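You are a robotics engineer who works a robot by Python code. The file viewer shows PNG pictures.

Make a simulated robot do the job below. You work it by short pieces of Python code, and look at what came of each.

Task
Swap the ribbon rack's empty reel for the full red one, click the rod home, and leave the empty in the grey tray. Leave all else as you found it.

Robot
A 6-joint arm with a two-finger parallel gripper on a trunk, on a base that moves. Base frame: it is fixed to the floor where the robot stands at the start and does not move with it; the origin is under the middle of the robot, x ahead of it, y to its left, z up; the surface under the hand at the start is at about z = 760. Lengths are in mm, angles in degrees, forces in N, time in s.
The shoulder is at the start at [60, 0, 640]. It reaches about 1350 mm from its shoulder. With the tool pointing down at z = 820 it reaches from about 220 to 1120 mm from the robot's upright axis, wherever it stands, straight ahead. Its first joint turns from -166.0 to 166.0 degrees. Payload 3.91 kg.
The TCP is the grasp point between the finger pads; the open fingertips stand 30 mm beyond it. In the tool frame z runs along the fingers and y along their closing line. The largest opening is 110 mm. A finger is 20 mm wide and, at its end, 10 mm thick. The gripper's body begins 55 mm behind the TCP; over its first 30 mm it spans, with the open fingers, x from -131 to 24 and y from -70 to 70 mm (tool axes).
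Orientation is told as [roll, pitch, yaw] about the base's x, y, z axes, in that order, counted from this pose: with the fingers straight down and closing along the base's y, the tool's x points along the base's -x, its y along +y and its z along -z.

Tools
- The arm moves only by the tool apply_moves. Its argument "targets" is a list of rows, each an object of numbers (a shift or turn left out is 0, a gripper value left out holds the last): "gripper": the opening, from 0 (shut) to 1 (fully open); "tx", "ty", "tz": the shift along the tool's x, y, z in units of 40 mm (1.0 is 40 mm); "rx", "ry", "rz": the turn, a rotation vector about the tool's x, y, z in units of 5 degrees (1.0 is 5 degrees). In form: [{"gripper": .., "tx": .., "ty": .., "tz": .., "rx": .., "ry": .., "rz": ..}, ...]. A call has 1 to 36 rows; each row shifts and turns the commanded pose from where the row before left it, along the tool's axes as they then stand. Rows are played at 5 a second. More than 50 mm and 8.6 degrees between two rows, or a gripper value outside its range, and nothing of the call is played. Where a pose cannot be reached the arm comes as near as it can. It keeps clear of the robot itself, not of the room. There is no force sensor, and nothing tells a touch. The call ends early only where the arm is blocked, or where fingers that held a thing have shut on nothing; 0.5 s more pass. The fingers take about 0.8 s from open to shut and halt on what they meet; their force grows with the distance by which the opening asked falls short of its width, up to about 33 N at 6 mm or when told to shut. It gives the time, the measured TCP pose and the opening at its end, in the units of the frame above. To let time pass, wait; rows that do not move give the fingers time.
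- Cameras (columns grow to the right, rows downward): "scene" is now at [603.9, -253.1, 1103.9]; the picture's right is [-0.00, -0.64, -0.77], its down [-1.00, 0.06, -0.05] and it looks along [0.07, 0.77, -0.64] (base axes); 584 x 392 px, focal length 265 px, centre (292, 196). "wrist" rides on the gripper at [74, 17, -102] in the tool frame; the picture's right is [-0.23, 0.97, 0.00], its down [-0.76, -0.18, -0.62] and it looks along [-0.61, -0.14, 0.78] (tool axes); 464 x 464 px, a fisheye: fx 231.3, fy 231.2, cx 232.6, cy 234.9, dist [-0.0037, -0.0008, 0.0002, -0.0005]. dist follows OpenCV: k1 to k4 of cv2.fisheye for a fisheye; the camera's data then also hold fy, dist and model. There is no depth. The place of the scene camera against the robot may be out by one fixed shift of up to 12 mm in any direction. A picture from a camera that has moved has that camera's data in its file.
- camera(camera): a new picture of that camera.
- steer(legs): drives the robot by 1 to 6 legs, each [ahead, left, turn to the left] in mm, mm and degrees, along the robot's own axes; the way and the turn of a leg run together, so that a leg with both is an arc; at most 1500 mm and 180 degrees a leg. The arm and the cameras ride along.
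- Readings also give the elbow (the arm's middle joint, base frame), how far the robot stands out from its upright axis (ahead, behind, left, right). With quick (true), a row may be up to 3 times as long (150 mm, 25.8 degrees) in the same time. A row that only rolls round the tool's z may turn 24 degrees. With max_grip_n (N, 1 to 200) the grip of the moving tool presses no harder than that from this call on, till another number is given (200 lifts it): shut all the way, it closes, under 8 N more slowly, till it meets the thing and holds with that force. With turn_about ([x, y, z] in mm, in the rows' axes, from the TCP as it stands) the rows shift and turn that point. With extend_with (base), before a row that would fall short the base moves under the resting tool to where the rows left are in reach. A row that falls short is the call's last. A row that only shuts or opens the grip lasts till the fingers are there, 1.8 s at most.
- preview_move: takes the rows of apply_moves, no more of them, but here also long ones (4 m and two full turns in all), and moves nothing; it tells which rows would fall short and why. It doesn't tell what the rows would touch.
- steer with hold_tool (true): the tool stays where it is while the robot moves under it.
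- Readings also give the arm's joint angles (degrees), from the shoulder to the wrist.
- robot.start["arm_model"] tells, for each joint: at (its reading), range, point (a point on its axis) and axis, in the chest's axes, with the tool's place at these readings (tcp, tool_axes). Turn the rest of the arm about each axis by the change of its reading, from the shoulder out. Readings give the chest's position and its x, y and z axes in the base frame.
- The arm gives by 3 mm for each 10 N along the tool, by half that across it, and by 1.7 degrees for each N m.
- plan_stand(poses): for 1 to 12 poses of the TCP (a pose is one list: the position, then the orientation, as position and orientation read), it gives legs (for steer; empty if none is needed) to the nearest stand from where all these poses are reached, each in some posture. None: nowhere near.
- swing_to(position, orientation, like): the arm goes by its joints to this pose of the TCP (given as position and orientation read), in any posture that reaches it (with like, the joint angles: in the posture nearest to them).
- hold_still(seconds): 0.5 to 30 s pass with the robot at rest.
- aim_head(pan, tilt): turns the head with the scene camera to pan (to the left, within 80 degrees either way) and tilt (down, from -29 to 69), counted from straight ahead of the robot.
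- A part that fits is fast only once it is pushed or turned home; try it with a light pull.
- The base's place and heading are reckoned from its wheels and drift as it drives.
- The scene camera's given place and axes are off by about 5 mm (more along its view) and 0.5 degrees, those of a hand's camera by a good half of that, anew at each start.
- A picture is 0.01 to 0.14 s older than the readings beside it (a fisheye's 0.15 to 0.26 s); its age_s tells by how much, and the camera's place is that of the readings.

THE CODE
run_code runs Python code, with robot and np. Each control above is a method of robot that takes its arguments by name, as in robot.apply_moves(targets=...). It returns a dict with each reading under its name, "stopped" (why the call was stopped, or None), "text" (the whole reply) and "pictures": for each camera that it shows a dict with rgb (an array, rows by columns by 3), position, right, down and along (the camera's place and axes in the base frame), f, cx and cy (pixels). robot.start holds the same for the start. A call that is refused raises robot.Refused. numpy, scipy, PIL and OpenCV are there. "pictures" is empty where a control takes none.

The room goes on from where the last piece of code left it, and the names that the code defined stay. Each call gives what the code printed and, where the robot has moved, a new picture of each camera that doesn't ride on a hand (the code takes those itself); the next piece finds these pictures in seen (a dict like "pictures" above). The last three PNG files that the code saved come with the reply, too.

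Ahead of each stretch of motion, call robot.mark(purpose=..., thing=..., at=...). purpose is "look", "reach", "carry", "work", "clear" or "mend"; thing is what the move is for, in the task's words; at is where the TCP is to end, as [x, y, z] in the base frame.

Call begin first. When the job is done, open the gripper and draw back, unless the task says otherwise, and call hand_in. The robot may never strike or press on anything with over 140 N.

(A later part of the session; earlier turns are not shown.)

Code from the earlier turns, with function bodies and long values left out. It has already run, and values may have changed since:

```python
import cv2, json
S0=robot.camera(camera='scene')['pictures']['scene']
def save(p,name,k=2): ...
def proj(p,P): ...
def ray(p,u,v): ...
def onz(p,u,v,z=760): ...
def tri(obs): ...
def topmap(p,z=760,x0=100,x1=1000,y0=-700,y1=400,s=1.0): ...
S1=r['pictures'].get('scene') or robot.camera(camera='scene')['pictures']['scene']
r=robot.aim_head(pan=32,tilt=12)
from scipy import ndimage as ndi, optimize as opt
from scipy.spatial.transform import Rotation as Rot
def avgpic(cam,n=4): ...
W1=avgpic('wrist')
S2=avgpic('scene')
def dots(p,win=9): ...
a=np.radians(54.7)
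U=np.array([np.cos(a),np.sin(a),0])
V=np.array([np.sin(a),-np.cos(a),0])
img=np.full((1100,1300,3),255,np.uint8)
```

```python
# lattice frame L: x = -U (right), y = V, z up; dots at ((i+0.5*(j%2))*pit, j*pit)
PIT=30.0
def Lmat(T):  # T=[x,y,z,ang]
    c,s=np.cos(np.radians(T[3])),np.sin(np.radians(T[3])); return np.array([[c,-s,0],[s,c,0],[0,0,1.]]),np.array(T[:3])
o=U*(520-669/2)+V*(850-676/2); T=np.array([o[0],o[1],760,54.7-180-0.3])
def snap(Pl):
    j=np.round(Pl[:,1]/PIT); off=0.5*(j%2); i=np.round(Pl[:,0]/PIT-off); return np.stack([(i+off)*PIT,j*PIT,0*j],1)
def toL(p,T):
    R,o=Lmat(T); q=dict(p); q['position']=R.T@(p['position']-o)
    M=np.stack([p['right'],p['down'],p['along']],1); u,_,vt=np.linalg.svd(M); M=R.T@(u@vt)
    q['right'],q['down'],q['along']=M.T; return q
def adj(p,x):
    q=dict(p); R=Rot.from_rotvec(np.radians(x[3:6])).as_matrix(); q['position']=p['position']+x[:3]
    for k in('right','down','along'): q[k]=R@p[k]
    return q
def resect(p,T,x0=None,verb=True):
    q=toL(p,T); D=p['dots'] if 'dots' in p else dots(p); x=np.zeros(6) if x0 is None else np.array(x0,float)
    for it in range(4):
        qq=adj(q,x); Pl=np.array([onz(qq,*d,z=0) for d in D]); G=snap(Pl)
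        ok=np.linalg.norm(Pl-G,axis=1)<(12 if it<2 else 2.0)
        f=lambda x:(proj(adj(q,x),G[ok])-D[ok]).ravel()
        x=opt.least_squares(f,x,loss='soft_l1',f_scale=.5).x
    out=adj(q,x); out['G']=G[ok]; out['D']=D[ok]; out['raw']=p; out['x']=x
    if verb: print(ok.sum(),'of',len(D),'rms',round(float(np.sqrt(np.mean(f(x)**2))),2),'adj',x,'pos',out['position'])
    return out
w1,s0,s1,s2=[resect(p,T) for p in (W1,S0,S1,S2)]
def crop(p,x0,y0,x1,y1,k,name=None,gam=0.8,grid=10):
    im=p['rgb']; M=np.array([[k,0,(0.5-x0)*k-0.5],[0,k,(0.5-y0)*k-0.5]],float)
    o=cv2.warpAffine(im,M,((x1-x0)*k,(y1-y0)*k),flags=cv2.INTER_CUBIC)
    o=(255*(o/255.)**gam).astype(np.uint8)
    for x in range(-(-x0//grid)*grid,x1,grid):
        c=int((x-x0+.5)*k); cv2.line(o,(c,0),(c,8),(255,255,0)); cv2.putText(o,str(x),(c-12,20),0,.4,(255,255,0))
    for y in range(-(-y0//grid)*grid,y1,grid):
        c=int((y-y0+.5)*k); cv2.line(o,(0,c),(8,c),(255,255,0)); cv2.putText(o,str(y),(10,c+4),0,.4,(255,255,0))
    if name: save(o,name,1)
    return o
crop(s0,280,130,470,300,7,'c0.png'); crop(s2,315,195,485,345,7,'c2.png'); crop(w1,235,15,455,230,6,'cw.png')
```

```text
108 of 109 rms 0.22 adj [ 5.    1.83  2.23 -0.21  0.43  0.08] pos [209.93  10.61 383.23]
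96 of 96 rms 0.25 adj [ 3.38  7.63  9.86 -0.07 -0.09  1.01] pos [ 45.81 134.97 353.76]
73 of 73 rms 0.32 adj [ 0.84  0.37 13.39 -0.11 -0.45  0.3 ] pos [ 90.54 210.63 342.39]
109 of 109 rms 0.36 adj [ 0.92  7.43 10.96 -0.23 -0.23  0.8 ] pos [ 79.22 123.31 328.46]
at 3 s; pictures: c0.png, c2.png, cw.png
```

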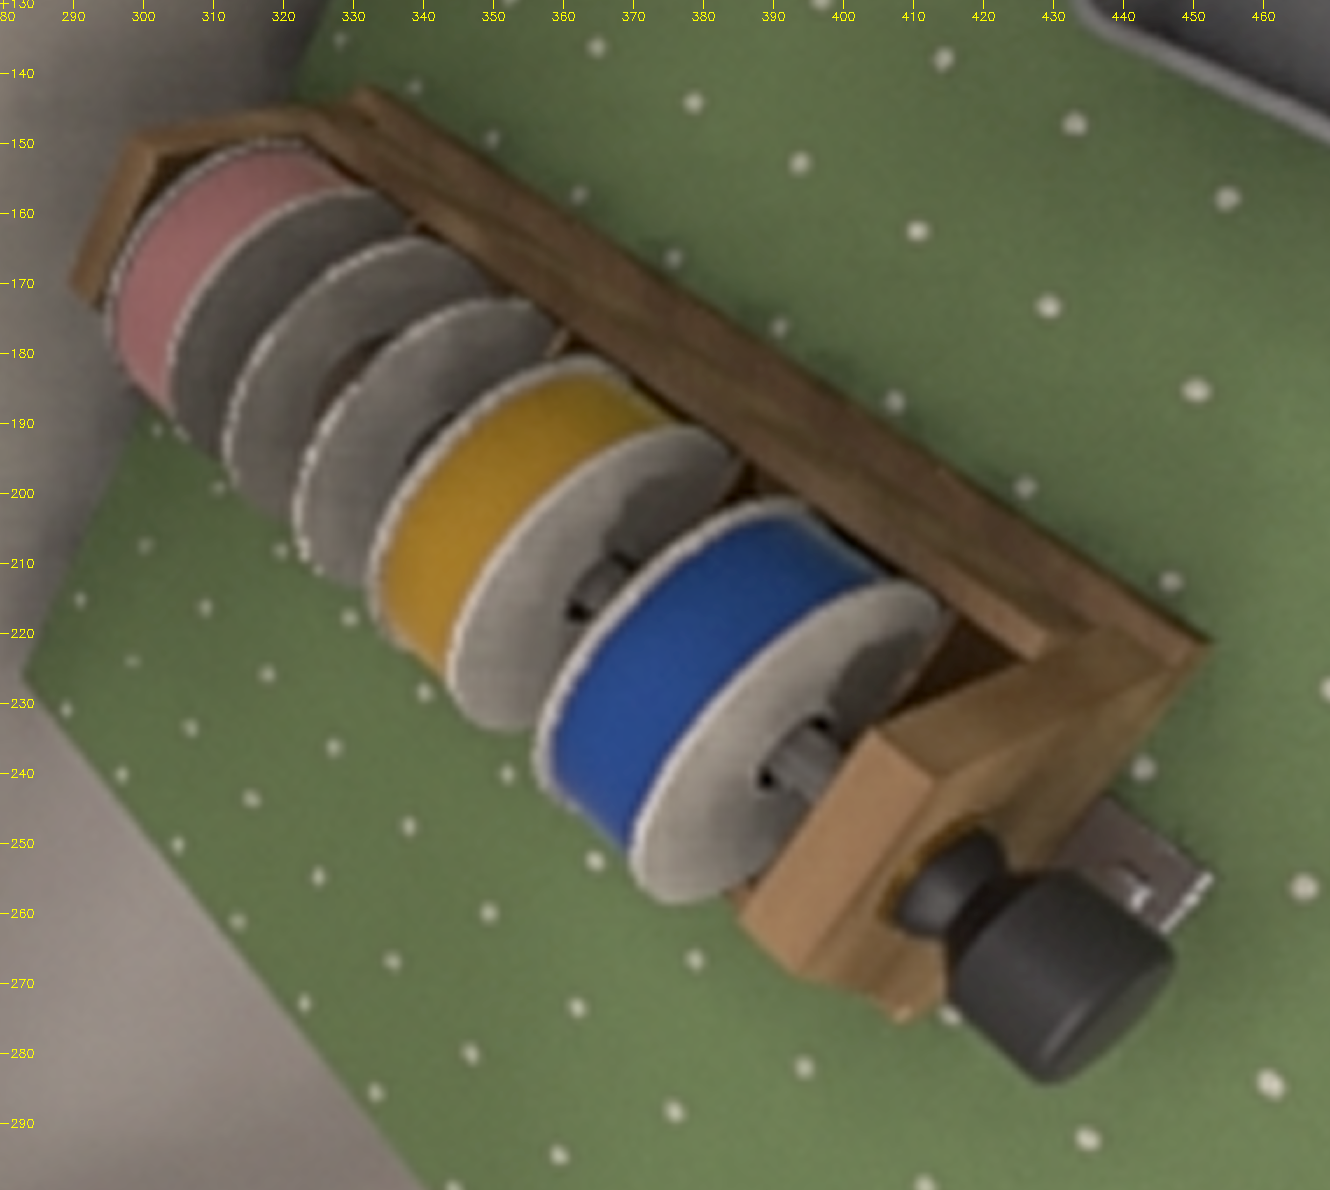

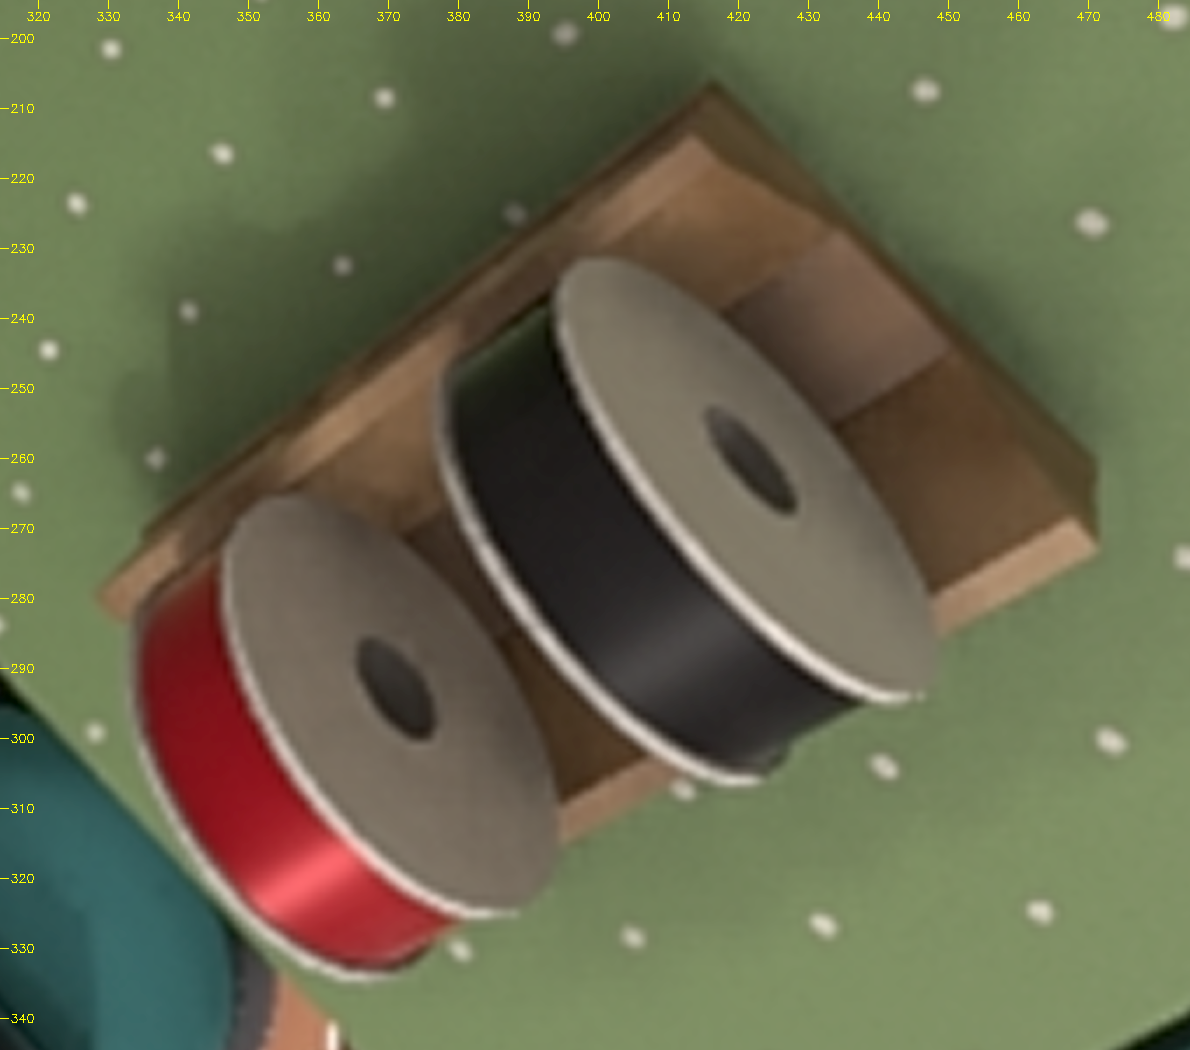

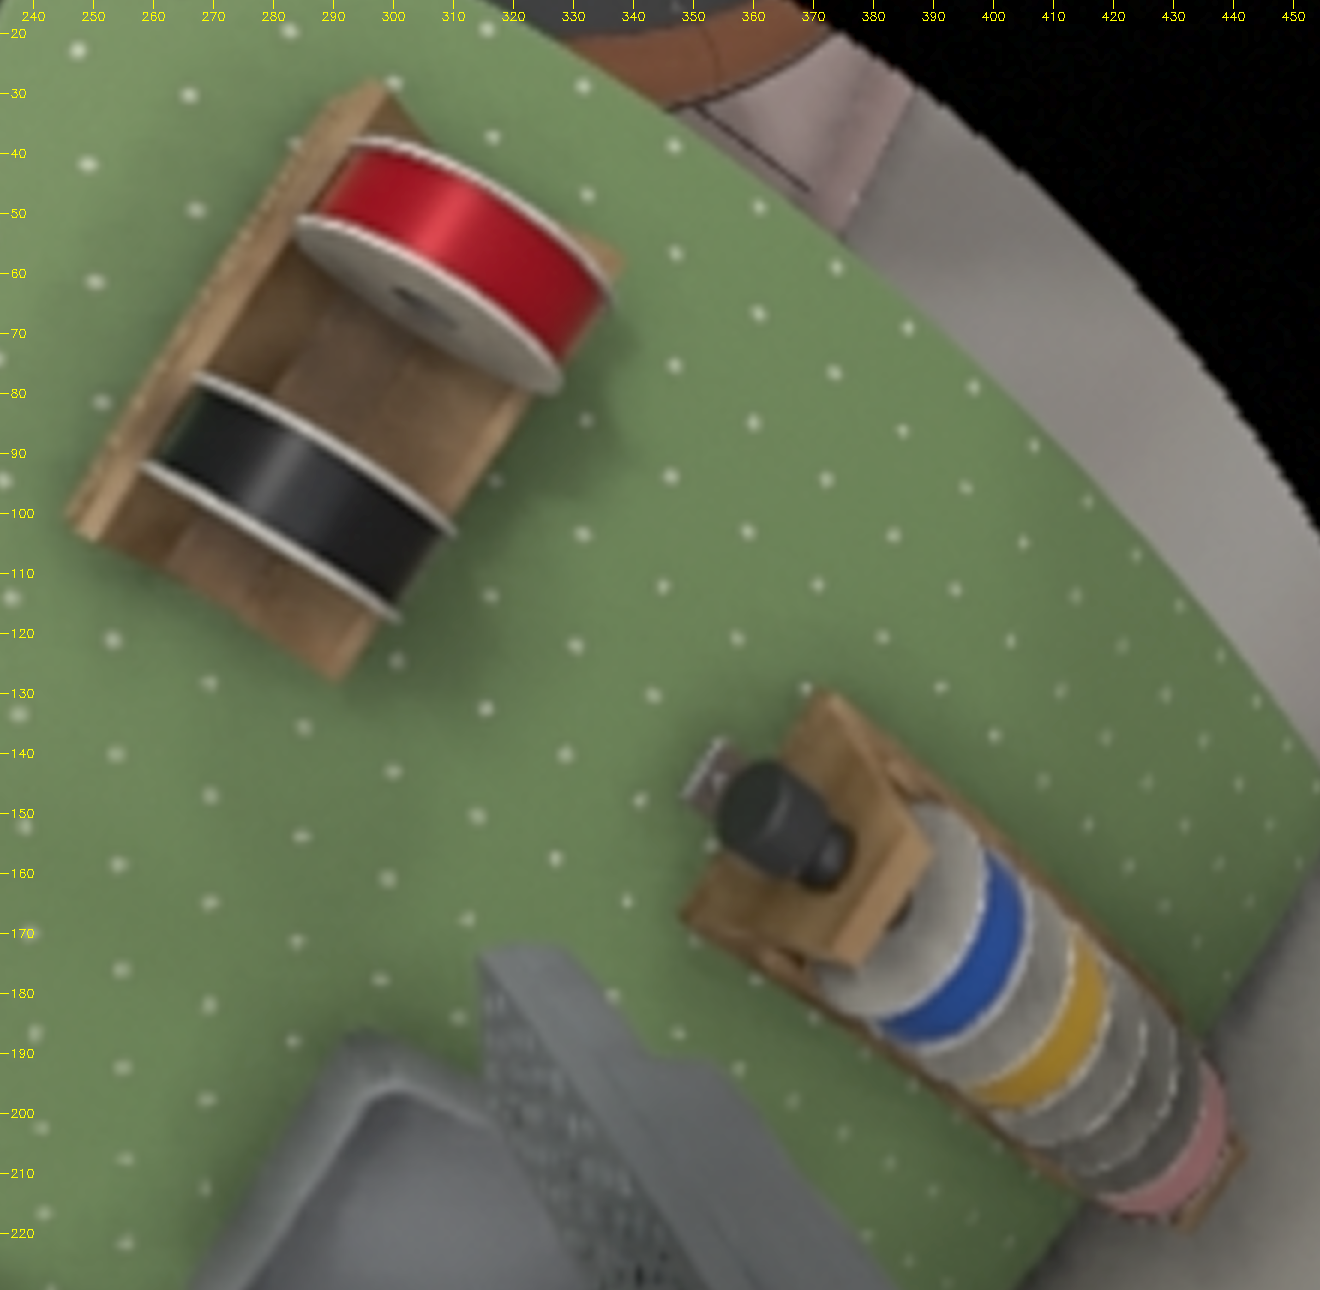

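```python
def cp(x0,y0,k): return lambda X,Y:(x0+(X+.5)/k-.5,y0+(Y+.5)/k-.5)
a0,a2,aw=cp(280,130,7),cp(315,195,7),cp(235,15,6); f3=cp(0,0,3); f2=cp(0,0,2)
for n,A,B in [('+v in',(877,728),(855,968)),('+v out',(936,775),(832,955)),('-v out',(800,975),(918,838)),('-v in',(742,922),(936,853)),('far +v',(135,132),(1188,1232)),('far -v',(70,290),(1248,1155)),('knob end',(1110,1020),(757,808)),('base+',(1213,643),(682,915))]:
    print(n,tri([(s0,*a0(*A)),(w1,*aw(*B))]))
print('red hole',tri([(s2,*a2(397,689)),(w1,*aw(426,307))])); print('black hole',tri([(s2,*a2(750,460)),(w1,*aw(272,542))]))
rimS=[[(635,855),(665,775),(730,690),(810,618),(890,583)],[(541,755),(570,680),(640,590),(710,530),(780,503)],[(450,670),(475,600),(530,520),(600,458),(680,427)],[(372,580),(392,515),(450,440),(515,385),(580,362)],[(298,520),(315,455),(365,380),(430,325),(500,300)],[(226,440),(245,380),(290,310),(350,258),(415,238)],[(170,365),(190,305),(235,245),(290,203),(345,190)],[(110,300),(135,235),(180,185),(230,153),(285,143)]]
rimW=[[(983,900),(975,945),(945,990),(900,1015)],[(1027,915),(1018,975),(985,1018),(935,1043)],[(1075,965),(1060,1025),(1020,1072)],[(1107,990),(1092,1050),(1050,1097)],[(1145,1030),(1130,1090),(1090,1135)],[(1175,1060),(1160,1115),(1120,1160)],[(1207,1100),(1190,1155),(1150,1190)],[]]
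def circ(c,ax,R,n=720):
    ax=np.array(ax,float)/np.linalg.norm(ax); e1=np.cross([0,0,1.],ax); e1/=np.linalg.norm(e1); e2=np.cross(ax,e1); t=np.linspace(0,2*np.pi,n)[:,None]
    return np.array(c)+R*(np.cos(t)*e1+np.sin(t)*e2)
def cdist(p,C,pts):
    uv=proj(p,C); out=[]
    for q in pts:
        i=min(np.argmin(((uv-q)**2).sum(1)),len(uv)-2); t=uv[i+1]-uv[i]; t/=np.linalg.norm(t); d=q-uv[i]; out.append(t[0]*d[1]-t[1]*d[0])
    return out
def f(x):
    y0,z0,an,R=x[:4]; ax=np.array([np.cos(np.radians(an)),np.sin(np.radians(an)),0]); r=[]
    for k in range(8):
        C=circ(np.array([0,y0,z0])+ax*x[4+k],ax,R)
        r+=cdist(s0,C,[np.array(a0(*q)) for q in rimS[k]])+cdist(w1,C,[np.array(aw(*q)) for q in rimW[k]])
    return r
sol=opt.least_squares(f,[10,55,0,35]+list(-80-24*np.arange(8)),diff_step=1e-4,x_scale=1); print(sol.x,np.std(sol.fun))
# spare reels
redS=[[(225,600),(255,715),(320,820),(400,888),(490,913)],[(134,670),(160,790),(225,900),(300,962),(370,977)]]
redW=[[(310,218),(370,232),(440,272),(510,325),(555,372)],[(370,140),(420,147),(490,182),(560,238),(605,290)]]
blkS=[[(558,310),(600,425),(690,555),(790,650),(890,697)],[(440,420),(475,535),(560,660),(660,748),(740,780)]]
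blkW=[[(150,467),(220,503),(300,550),(385,610)],[(200,378),(270,405),(360,460),(445,525)]]
for nm,AS,AW,c0 in[('red',redS,redW,(125,-70,45)),('black',blkS,blkW,(135,0,45))]:
    def g(x):
        ax=np.array([np.cos(np.radians(x[3])),np.sin(np.radians(x[3])),0]); r=[]
        for k,sg in enumerate((1,-1)):
            C=circ(x[:3]+sg*ax*x[5]/2,ax,x[4]); r+=cdist(s2,C,[np.array(a2(*q)) for q in AS[k]])+cdist(w1,C[:400],[np.array(aw(*q)) for q in AW[k]])
        return r
    so=opt.least_squares(g,list(c0)+[85,35,24],diff_step=1e-4); print(nm,so.x,np.std(so.fun))
print('tray',tri([(s1,*f3(208,822)),(s0,*f3(1302,385)),(s2,*f3(956,55))]),tri([(s1,*f3(488,1105)),(s2,*f3(1288,285)),(w1,*aw(393,1085))]))
print('card foot',onz(s1,*f3(410,482),0),onz(s1,*f3(1176,1066),0),'wall',onz(s0,*f3(850,680),0),onz(s0,*f3(1160,0),0))
print('tray rim',[onz(s1,*f3(*q),35) for q in[(208,822),(470,595),(738,808),(488,1105)]])
```

```text
+v in (array([-58.93,  32.  ,  73.73]), [0.1, 0.1])
+v out (array([-47.13,  32.76,  76.03]), [0.4, 0.4])
-v out (array([-46.13,  -7.46,  78.86]), [2.0, 2.0])
-v in (array([-58.57,  -8.45,  75.4 ]), [0.8, 0.8])
far +v (array([-275.79,   30.88,   74.44]), [1.0, 1.0])
far -v (array([-267.2 ,   -7.14,   80.86]), [0.7, 0.7])
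knob end (array([-13.67,  11.92,  55.42]), [0.9, 0.9])
base+ (array([-48.35,  55.09,   1.54]), [0.6, 0.6])
red hole (array([127.53, -54.5 ,  52.5 ]), [0.2, 0.2])
black hole (array([134.44,  15.25,  52.75]), [0.1, 0.1])
[  12.81   54.96    0.28   35.69  -75.68  -98.34 -123.12 -146.24 -170.22
 -195.36 -218.9  -242.77] 0.4267143890421687
red [125.96 -67.3   55.89  83.04  33.31  23.49] 0.48842192167483417
black [132.92   2.2   54.14  84.17  34.32  23.96] 0.2506216614887451
tray (array([-110.17,  139.04,   43.76]), [1.3, 1.4, 0.3]) (array([ 30.76, 136.21,  42.44]), [1.1, 2.2, 1.5])
card foot [-209.35  281.25    0.  ] [218.61 282.48   0.  ] wall [-306.6  -156.68    0.  ] [-309.94  277.17    0.  ]
tray rim [array([-114.7 ,  136.43,   35.  ]), array([-115.18,  252.14,   35.  ]), array([ 29.97, 252.04,  35.  ]), array([ 28.18, 134.8 ,  35.  ])]
at 3 s; pictures: none, as the robot has not moved
```

```python
R0=np.diag([-1.,1,-1])
def Rof(o): return Rot.from_euler('xyz',o,degrees=True).as_matrix()@R0
def L2B(P): R,o=Lmat(T); return R@np.array(P,float)+o
def B2L(P): R,o=Lmat(T); return R.T@(np.array(P,float)-o)
last=r
OBS=[(w1,np.array(r['position']),Rof(r['orientation']),110.)]
print('W1 cam in tool',Rof(r['orientation']).T@(W1['position']-r['position']))
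T0=T.copy()
T[:3]=T0[:3]-Lmat(T0)[0]@w1['x'][:3]*np.array([.7,.7,.5])
CMD=dict(p=np.array(r['position'],float),R=Rof([0,0,-0.1]),g=110.)
def rows_for(wps,v=36,w=7.5,blend=25,ease=True):
    """wps: (base pos, R, gap mm). Rounded polyline, eased in and out."""
    P=[CMD['p']]+[np.array(a[0],float) for a in wps]; Rs=[CMD['R']]+[a[1] for a in wps]; G=[CMD['g']]+[a[2] for a in wps]
    Q=np.array([np.r_[p,np.degrees(Rot.from_matrix(R@Rs[0].T).as_rotvec())*v/w] for p,R in zip(P,Rs)])
    seg=np.maximum(np.maximum(np.linalg.norm(np.diff(Q[:,:3],axis=0),axis=1),np.linalg.norm(np.diff(Q[:,3:],axis=0),axis=1)),1e-3)
    Q=np.c_[Q,G]; pts=[Q[0]]
    for i in range(1,len(Q)-1):
        b=min(blend,seg[i-1]/2,seg[i]/2); A=Q[i]+(Q[i-1]-Q[i])*b/seg[i-1]; B=Q[i]+(Q[i+1]-Q[i])*b/seg[i]
        for t in np.linspace(0,1,9): pts.append((1-t)**2*A+2*t*(1-t)*Q[i]+t*t*B)
    pts.append(Q[-1]); pts=np.array(pts); d=np.diff(pts,axis=0)
    sl=np.r_[0,np.cumsum(np.maximum(np.maximum(np.linalg.norm(d[:,:3],axis=1),np.linalg.norm(d[:,3:6],axis=1)),1e-6))]
    n=1
    while True:
        k=np.arange(n); sp=np.minimum(1,np.minimum(k+1,n-k)/3) if ease else np.ones(n)
        if sp.sum()*v>=sl[-1]: break
        n+=1
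    ss=np.cumsum(sp)/sp.sum()*sl[-1]; rows=[]; p,R=P[0],Rs[0]
    for s_ in ss:
        q=np.array([np.interp(s_,sl,pts[:,j]) for j in range(7)]); Rn=Rot.from_rotvec(np.radians(q[3:6]*w/v)).as_matrix()@Rs[0]
        t=R.T@(q[:3]-p)/40; rv=np.degrees(Rot.from_matrix(R.T@Rn).as_rotvec())/5
        rows.append(dict(gripper=float(np.clip(q[6]/110,0,1)),tx=float(t[0]),ty=float(t[1]),tz=float(t[2]),rx=float(rv[0]),ry=float(rv[1]),rz=float(rv[2]))); p,R=q[:3],Rn
    return rows,dict(p=p,R=R,g=G[-1])
def report(r):
    print('t',r['t'],'stopped',r['stopped'],'L',B2L(r['position']),'err L',Lmat(T)[0].T@(np.array(r['position'])-CMD['p']),'ori',r['orientation'],'gap',r['finger_gap'])
def go(wps,v=36,w=7.5,blend=25,ease=True,**kw):
    global last
    rows,c=rows_for(wps,v,w,blend,ease); last=robot.apply_moves(targets=rows,**kw); CMD.update(c); print(len(rows),'rows',end=' '); report(last); return last
def grip(g,**kw):
    global last
    last=robot.apply_moves(targets=[dict(gripper=g/110)],**kw); CMD['g']=g; report(last); return last
def Ryaw(d): return Rof([0,0,T[3]+180+d])   # d=0: fingers close across the rod; d=-90: along it
def look(add=True):
    W=avgpic('wrist'); W['dots']=dots(W,11); w=resect(W,T)
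    if add: OBS.append((w,np.array(last['position']),Rof(last['orientation']),last['finger_gap']))
    print('cam in tool (reported)',Rof(last['orientation']).T@(W['position']-last['position'])); return w
tgt=L2B([-24,12.5,140])
rows,_=rows_for([(tgt,Ryaw(0),52)]); print(robot.preview_move(targets=rows)['text'])
robot.mark(purpose='reach',thing="the rod's knob",at=[float(x) for x in L2B([-24,12.5,72])])
go([(tgt,Ryaw(0),52)]); print(last['text'])
w2=look(); save(w2,'w2.png',3)
```

```text
W1 cam in tool [ 72.61  17.97 -99.97]
every row is in reach
10 rows t 6.5 stopped None L [-25.33  10.34 139.11] err L [-1.33 -2.16 -0.89] ori [-0.2, 0.1, 54.5] gap 51.6
t: 6.5
position: [549.2, -126.3, 898.0]
orientation: [-0.2, 0.1, 54.5]
finger_gap: 51.6
joint angles: [14.5, -7.6, 0.0, 115.9, -0.2, 71.4, -69.0]
elbow: [30.4, 8.0, 1234.9]
joints allow a turn about the tool's z of: [240.0, -100.0]
robot x, y, heading: [-0.0, -2.4, -0.2]
stands out: [630.0, 305.0, 305.0, 305.0]
chest position: [62.4, 0.6, 640.0]
chest axes: [[1.0, 0.0, -0.0022], [0.0, 1.0, 0.0003], [0.0022, -0.0003, 1.0]]
head pan, tilt: [31.9, 12.0]
94 of 96 rms 0.3 adj [-1.32  2.07 -0.44 -0.24  0.23  0.12] pos [ 48.84  -5.25 241.17]
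cam in tool (reported) [  75.64   17.43 -102.43]
at 7 s; pictures: scene, w2.png
```

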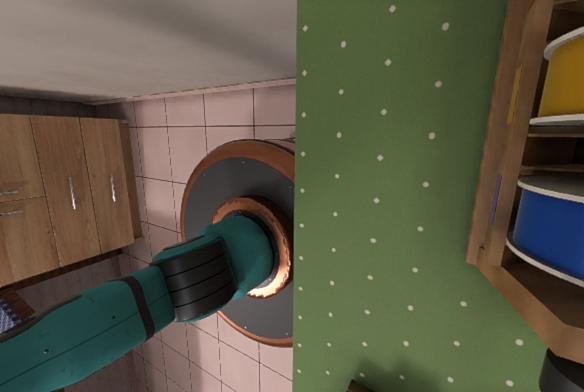

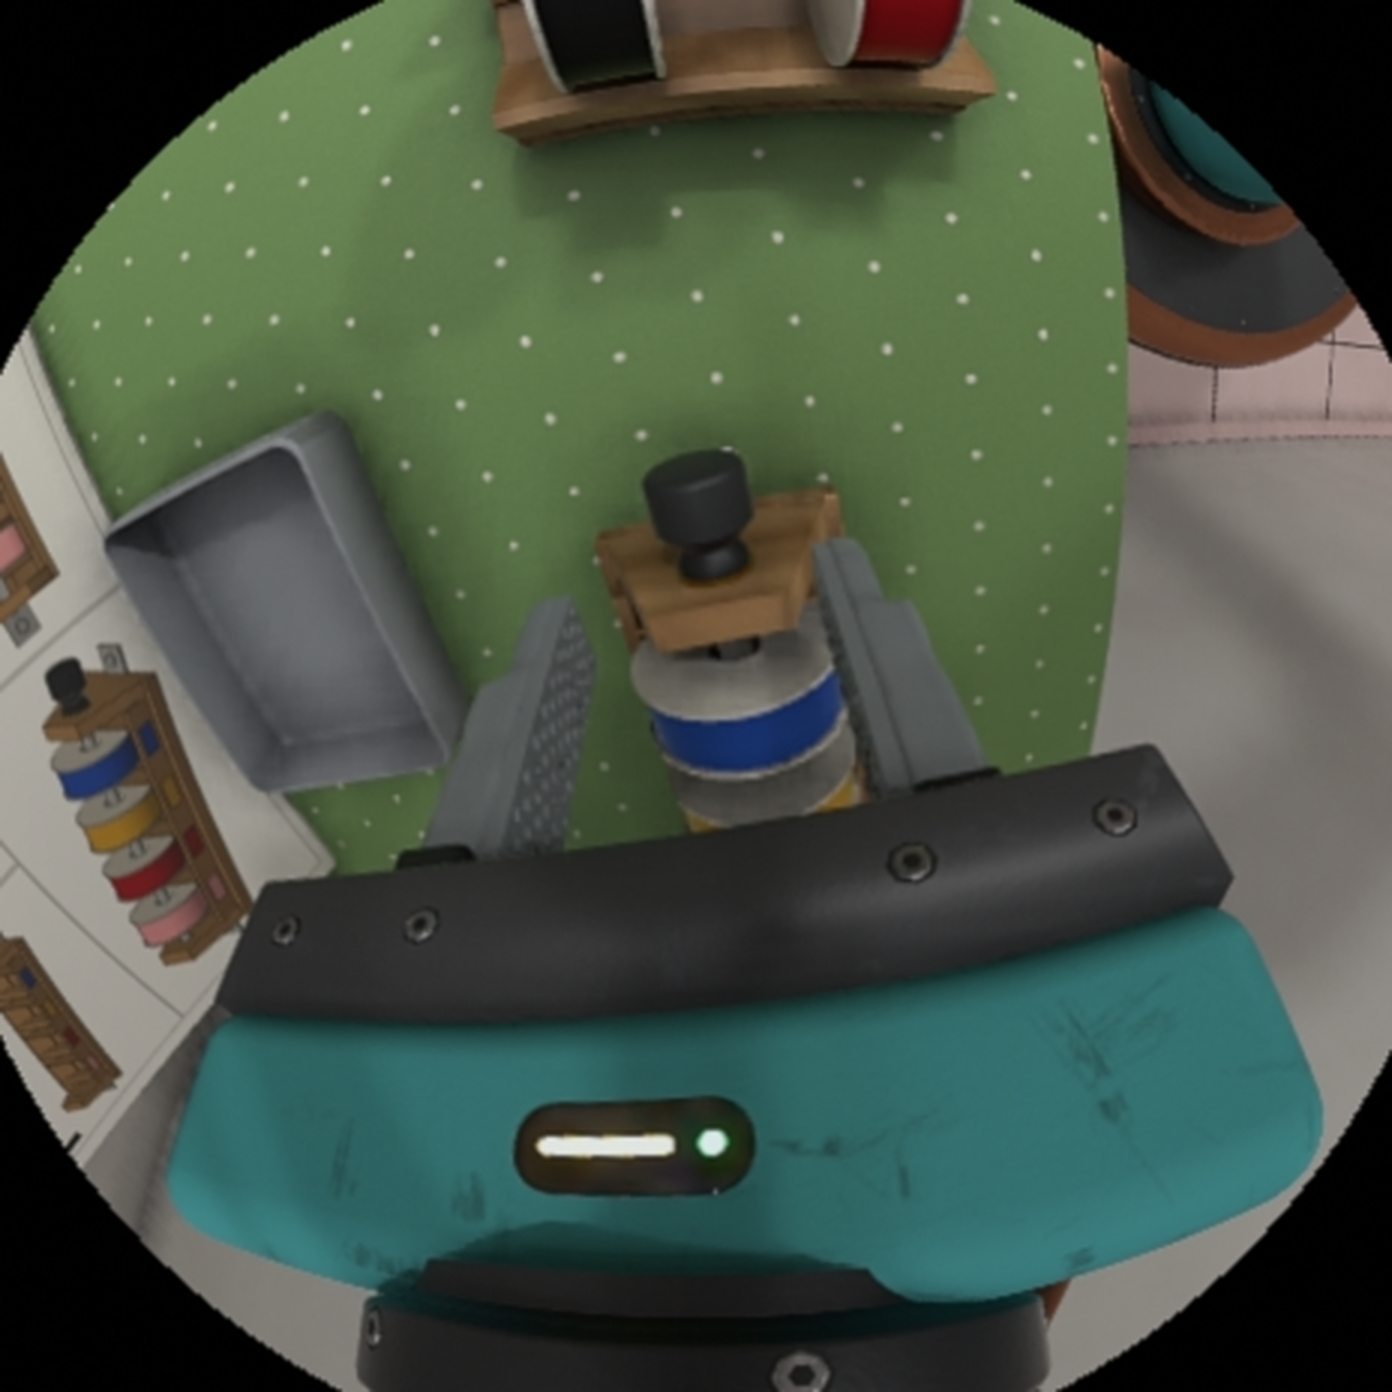

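```python
def camtool(w,Rt):
    W=w['raw']; return Rt.T@np.stack([W['right'],W['down'],W['along']],1)
for w,p,Rt,g in OBS: print(camtool(w,Rt).T.round(4).tolist())
Mc=np.mean([camtool(w,Rt) for w,p,Rt,g in OBS],0); u_,_,vt=np.linalg.svd(Mc); Mc=u_@vt
CT=dict(W1); CT['position']=np.array([74.,17,-102]); CT['right'],CT['down'],CT['along']=Mc.T
CTa=adj(CT,np.array([0,0,0,-.35,-.15,0]))
def over(p,cam,curves,x0,y0,x1,y1,k,name,gam=.8):
    o=crop(p,x0,y0,x1,y1,k,gam=gam)
    for C in curves:
        c=cam
        if isinstance(C,tuple): c,C=C
        uv=(proj(c,np.array(C,float))-[x0,y0]+.5)*k-.5; cv2.polylines(o,[np.round(uv*8).astype(np.int32)],False,(0,255,255),1,cv2.LINE_AA,3)
    save(o,name,1)
def fing(g):
    out=[]
    for s in(1,-1):
        y=s*g/2; y2=s*(g/2+10)
        out+= [[(10,y,-20),(10,y,5),(10,y,30),(-10,y,30),(-10,y,5),(-10,y,-20)],[(10,y,30),(10,y2,30),(10,y2,10)]]
    return out
over(w1,CTa,fing(110),90,160,390,300,5,'f1.png'); over(w2,CTa,fing(51.6),135,140,335,295,7,'f2.png')
```

```text
[[-0.2246, 0.9745, 0.0005], [-0.762, -0.1753, -0.6233], [-0.6074, -0.1404, 0.7819]]
[[-0.228, 0.9737, 0.0016], [-0.7627, -0.1774, -0.622], [-0.6054, -0.1431, 0.7829]]
at 7 s; pictures: f1.png, f2.png
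```

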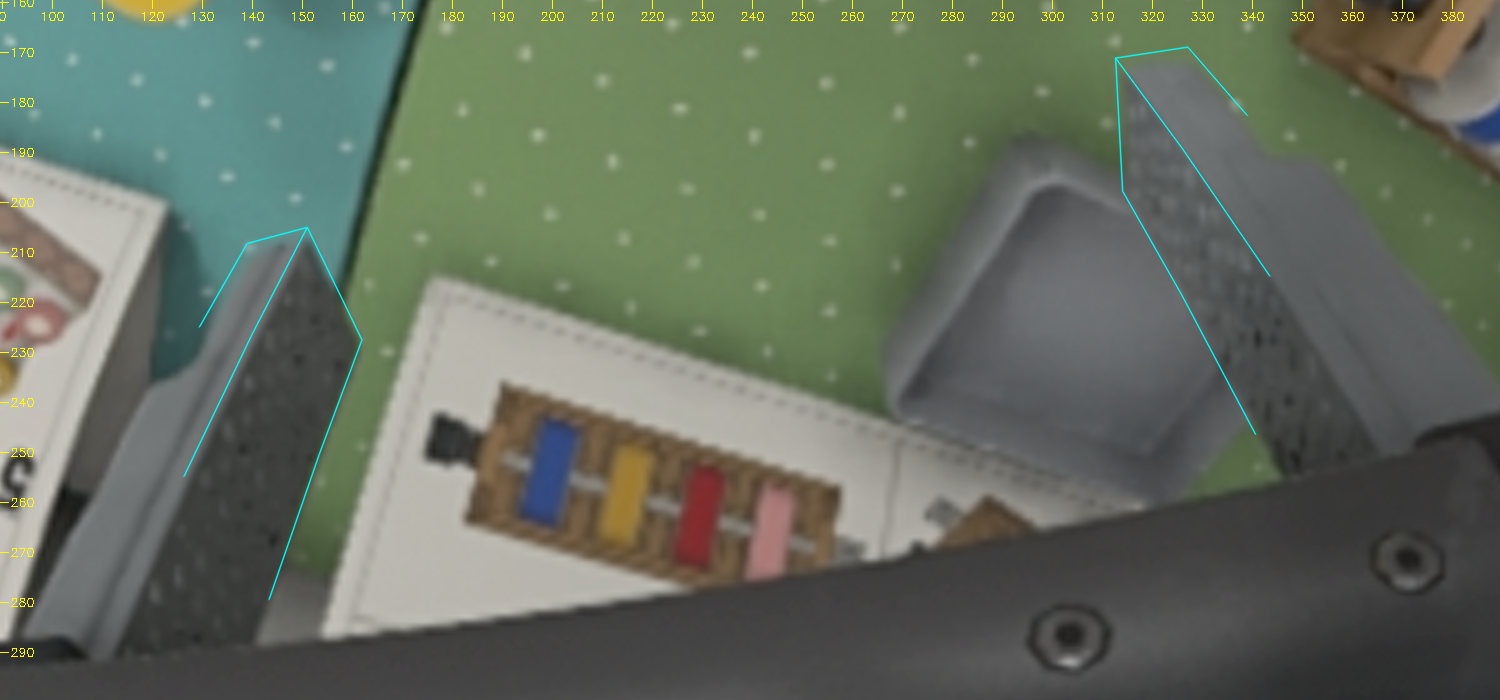

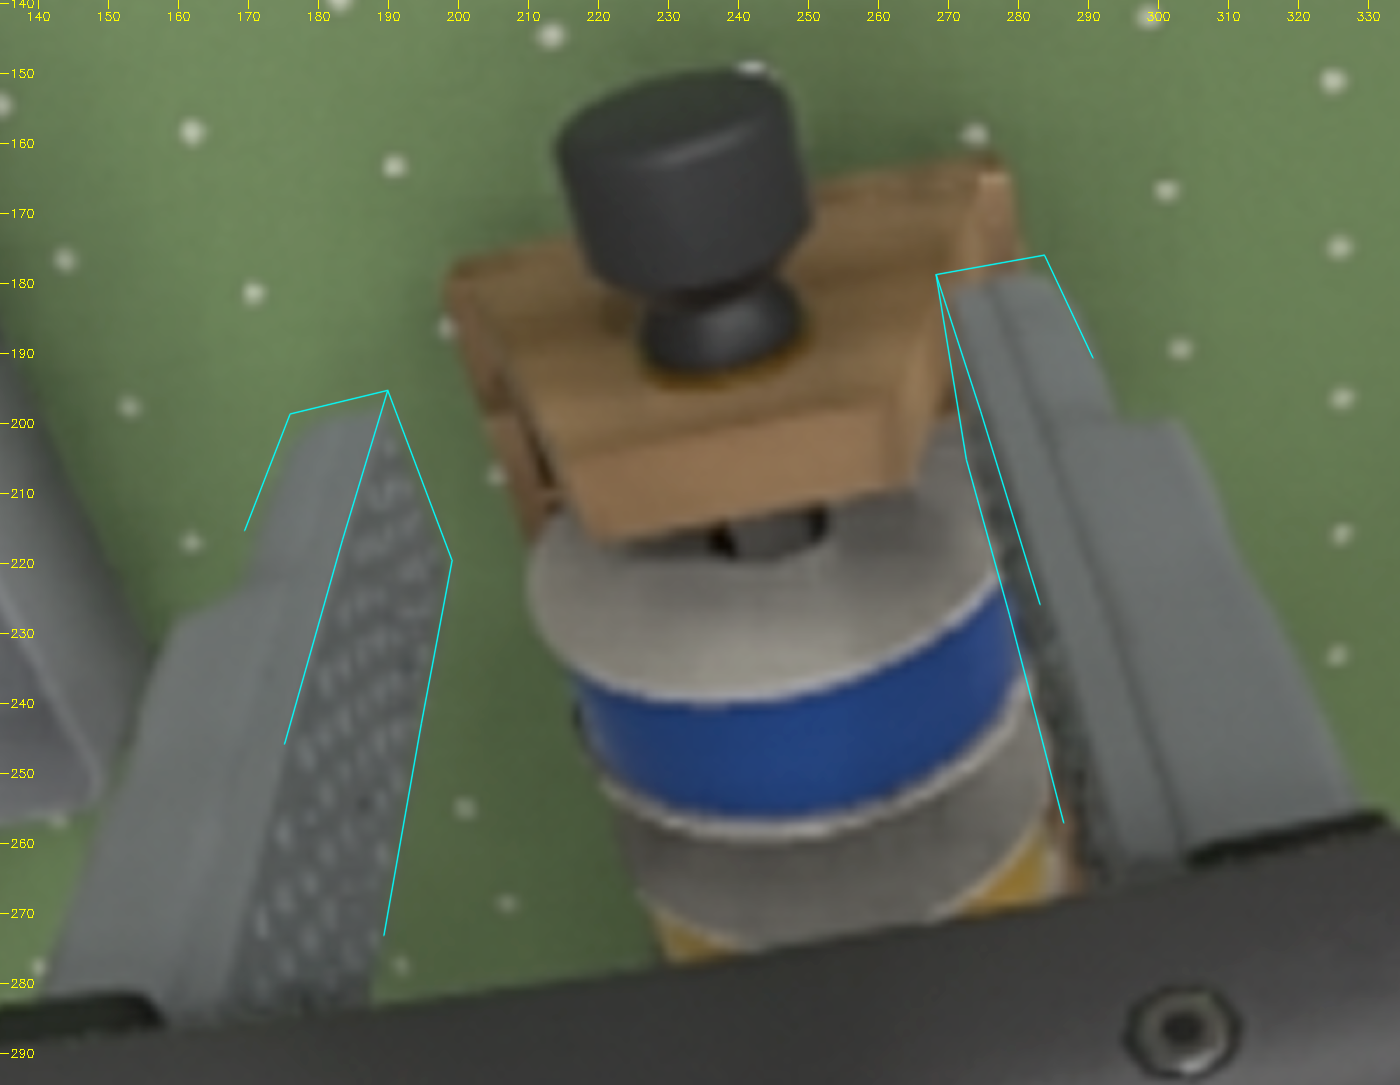

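```python
b1,b2=cp(90,160,5),cp(135,140,7)
FP=[((10,-55,30),b1(303,239)),((-10,-55,30),b1(358,344)),((10,-65,30),b1(245,252)),((10,55,30),b1(1120,67)),((-10,55,30),b1(1128,196)),((10,65,30),b1(1190,58)),((10,-25.8,30),b2(385,407)),((-10,-25.8,30),b2(449,565)),((10,-35.8,30),b2(294,428)),((10,25.8,30),b2(943,288)),((10,35.8,30),b2(1045,270))]
FX=np.array([a for a,b in FP]); FU=np.array([b for a,b in FP])
so=opt.least_squares(lambda x:(proj(adj(CTa,np.r_[x,0,0,0]),FX)-FU).ravel(),np.zeros(3)); print(so.x,np.std(so.fun))
CTb=adj(CTa,np.r_[so.x,0,0,0])
def M_(c): return np.stack([c['right'],c['down'],c['along']],1)
def toolL(w):
    R=M_(w)@M_(CTb).T; return w['position']-R@CTb['position'],R
def show_tool(w):
    p,R=toolL(w); print('tool in L',p,'rpy',Rot.from_matrix(R@np.diag([1.,-1,-1])).as_euler('xyz',degrees=True)); return p
for w,p,Rt,g in OBS: show_tool(w); print('  reading',B2L(p))
for n,A,B,C in [('+v in',(877,728),(855,968),(592,545)),('+v out',(936,775),(832,955),(562,470)),('-v out',(800,975),(918,838),(905,400)),('-v in',(742,922),(936,853),(918,485))]:
    print(n,tri([(s0,*a0(*A)),(w1,*aw(*B)),(w2,*b2(*C))]))
ry,rz=12.6,55
def knobm(dx=0,ry=12.6,rz=55): return [circ([-14+dx,ry,rz],[1,0,0],14),circ([-36+dx,ry,rz],[1,0,0],14),circ([-47+dx,ry,rz],[1,0,0],10)]
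FL=[-75.5,-98.5,-123.5,-146.5,-171.5,-194.5,-219.5,-242.5]
def rackm(n=8): return [circ([x,12.3,55],[1,0,0],35.5) for x in FL[:n]]
def reelm(c,an,R=35,wd=23):
    ax=np.array([np.cos(np.radians(an)),np.sin(np.radians(an)),0]); return [circ(np.array(c)+s*ax*wd/2,ax,R) for s in(1,-1)]
over(w2,w2,knobm()+rackm(3)+reelm([126,-67,54],84)+reelm([133,2.5,54],84),155,0,345,290,5,'o2.png')
over(s0,s0,knobm()+rackm(),280,130,470,300,7,'o0.png')
```

```text
[0.57 0.01 1.5 ] 0.534155717015568
tool in L [180.16  80.8  282.53] rpy [ -0.14  -0.11 -54.32]
  reading [181.    79.46 282.01]
tool in L [-25.64  12.19 140.67] rpy [ 0.33 -0.07  0.12]
  reading [-25.33  10.34 139.11]
+v in (array([-59.16,  31.94,  73.71]), [0.3, 0.1, 0.4])
+v out (array([-47.35,  32.53,  75.42]), [0.4, 0.5, 0.3])
-v out (array([-46.49,  -8.42,  77.34]), [2.0, 2.3, 1.3])
-v in (array([-58.95,  -8.85,  74.86]), [1.0, 0.7, 0.5])
at 7 s; pictures: o2.png, o0.png
```

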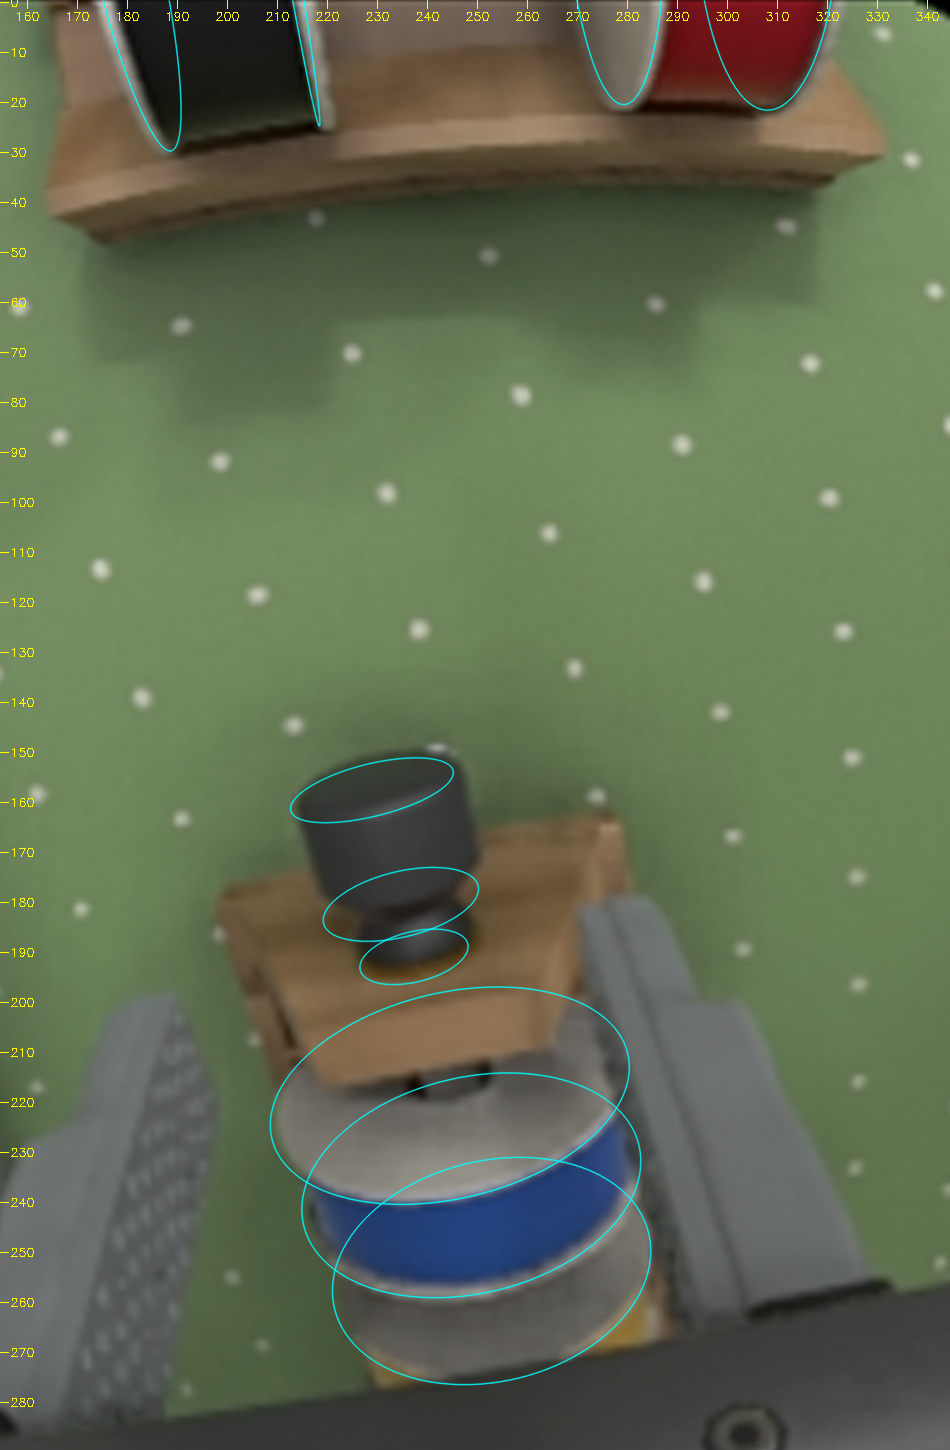

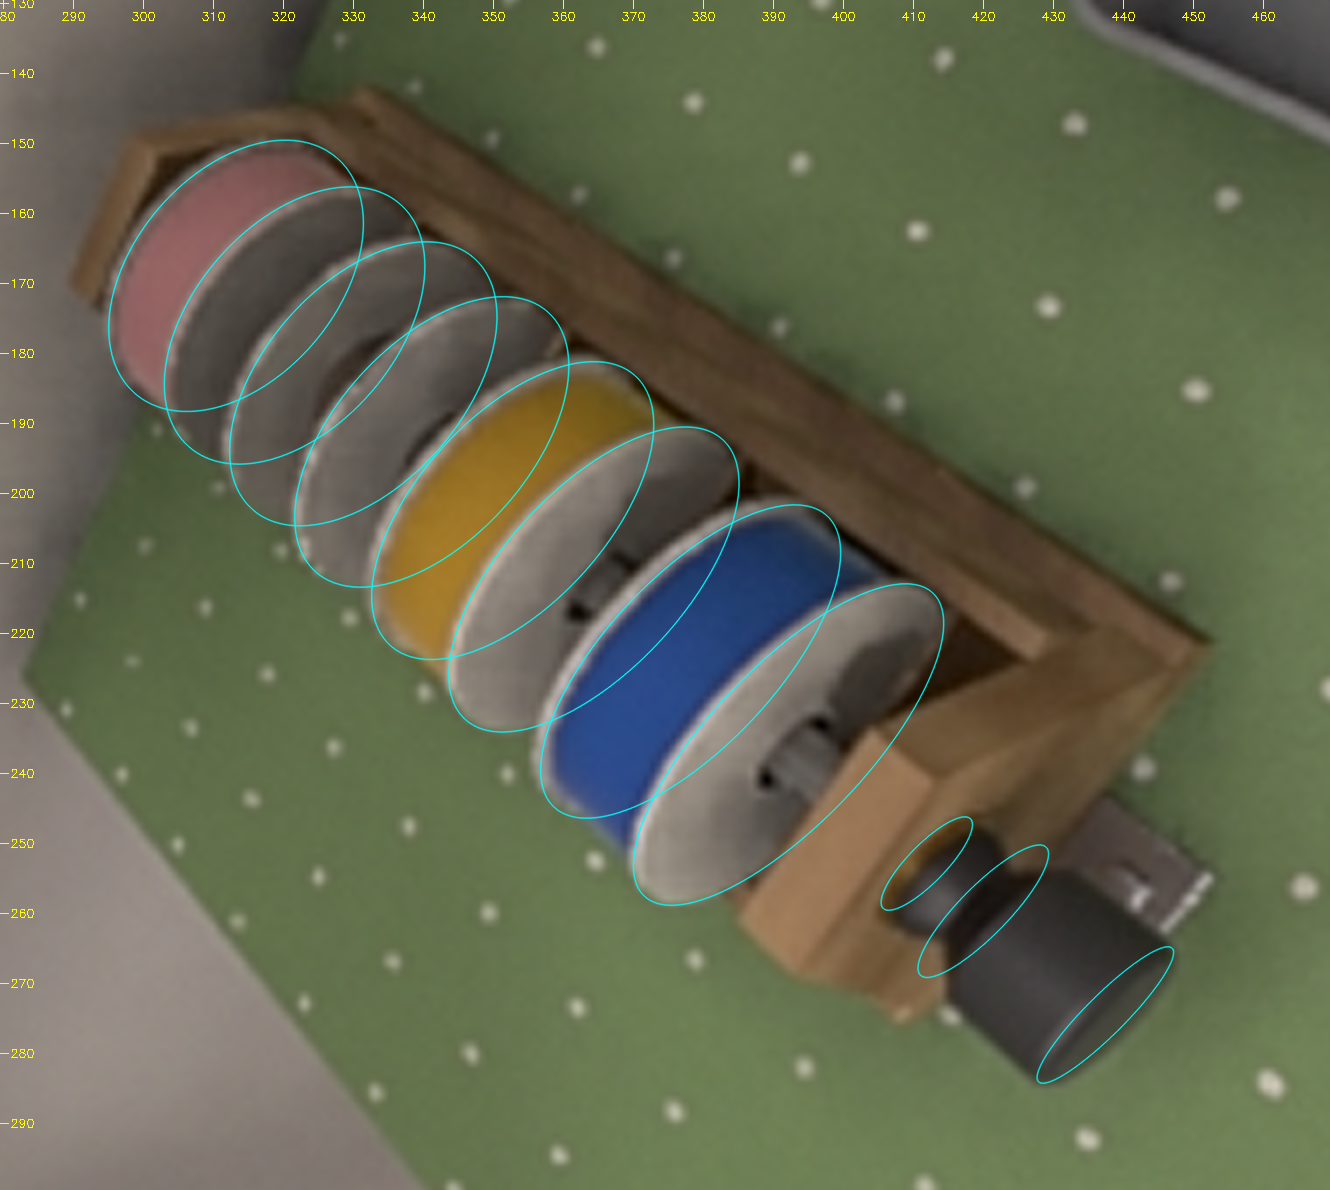

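```python
def mark(pu,th,PL): robot.mark(purpose=pu,thing=th,at=[round(float(x),1) for x in L2B(PL)])
mark('look',"the rod's knob",[-24,12.5,140])
last=robot.aim_head(pan=-4,tilt=24); print(last['stopped'],last['head pan, tilt'])
OFF=B2L(CMD['p'])-toolL(w2)[0]; print('offset cmd-true',OFF)
def C_(PL): return L2B(np.array(PL,float)+OFF)
mark('reach',"the rod's knob",[-22,12,72])
go([(C_([-22,12,72]),Ryaw(0),42)],v=26)
w3=look(); p3=show_tool(w3); save(w3,'w3.png',2)
if np.abs(p3-[-22,12,72]).max()<2.0:
    grip(0); w4=look(False); show_tool(w4); crop(w4,140,120,330,300,6,'w4.png')
```

```text
None [-4.0, 24.0]
offset cmd-true [ 1.64  0.31 -0.67]
5 rows t 9.3 stopped None L [-21.62   9.79  71.11] err L [-1.26 -2.52 -0.21] ori [0.1, 0.2, 54.4] gap 42.2
72 of 72 rms 0.29 adj [-0.39  2.37  5.19 -0.07  0.19  0.01] pos [ 51.21  -4.9  178.8 ]
cam in tool (reported) [  73.58   17.25 -102.21]
tool in L [-23.11  12.18  78.12] rpy [ 0.11 -0.16  0.09]
at 9 s; pictures: scene, w3.png
```

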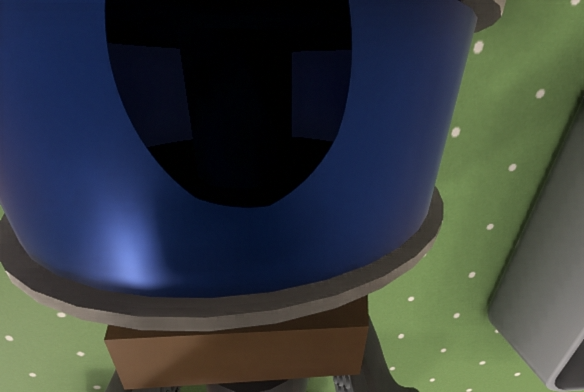

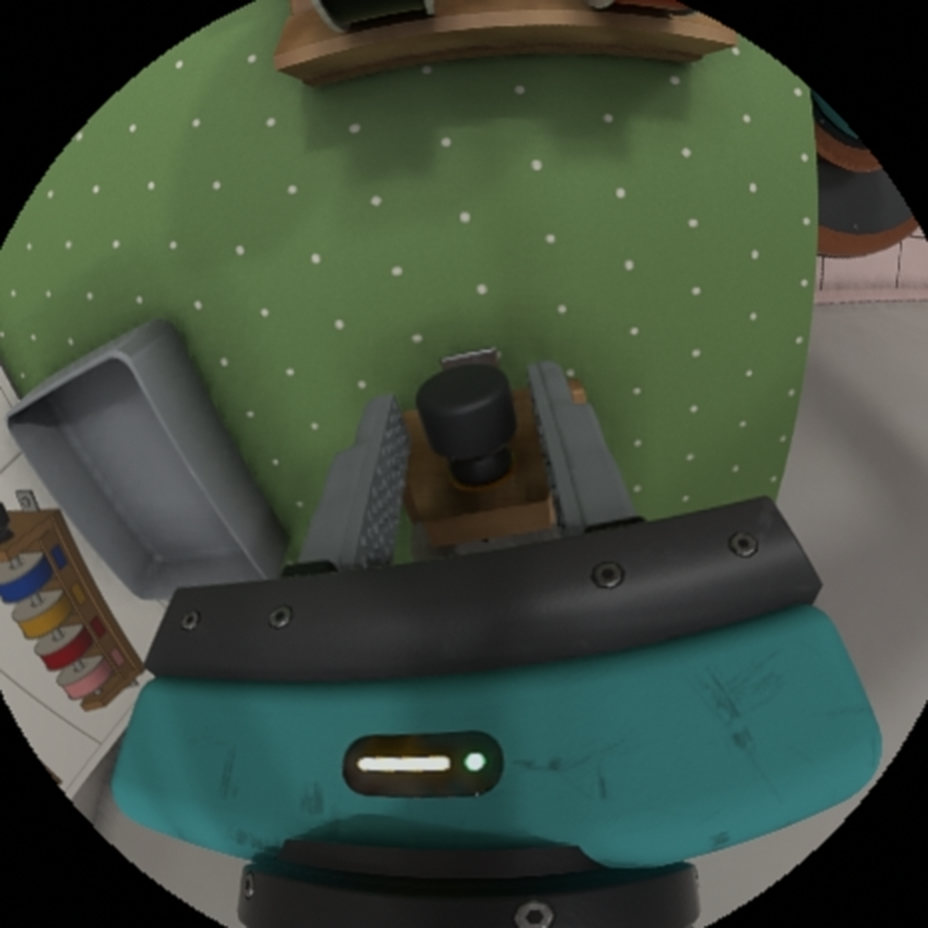

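```python
import time
w3=look(False); p3=show_tool(w3); print(w3['raw']['age_s'])
S3=avgpic('scene'); Rt=Rof(last['orientation'])
print('scene cam in tool',Rt.T@(S3['position']-last['position']),'L',B2L(S3['position']))
for S in(S0,S1,S2): print(R0.T@(S['position']-[485.3,-334.3,1041]))
save(S3,'s3.png',2)
```

```text
73 of 73 rms 0.29 adj [-0.4   2.37  5.19 -0.07  0.19  0.01] pos [ 51.2  -4.9 178.8]
cam in tool (reported) [  73.58   17.25 -102.21]
tool in L [-23.11  12.18  78.12] rpy [ 0.11 -0.16  0.09]
0.248
scene cam in tool [-65.58  -7.68 -24.14] L [-87.28  17.51  95.01]
[-118.6   81.2  -62.9]
[-158.5   -5.5  -48. ]
[-88.4  58.7 -36.5]
at 9 s; pictures: s3.png
```

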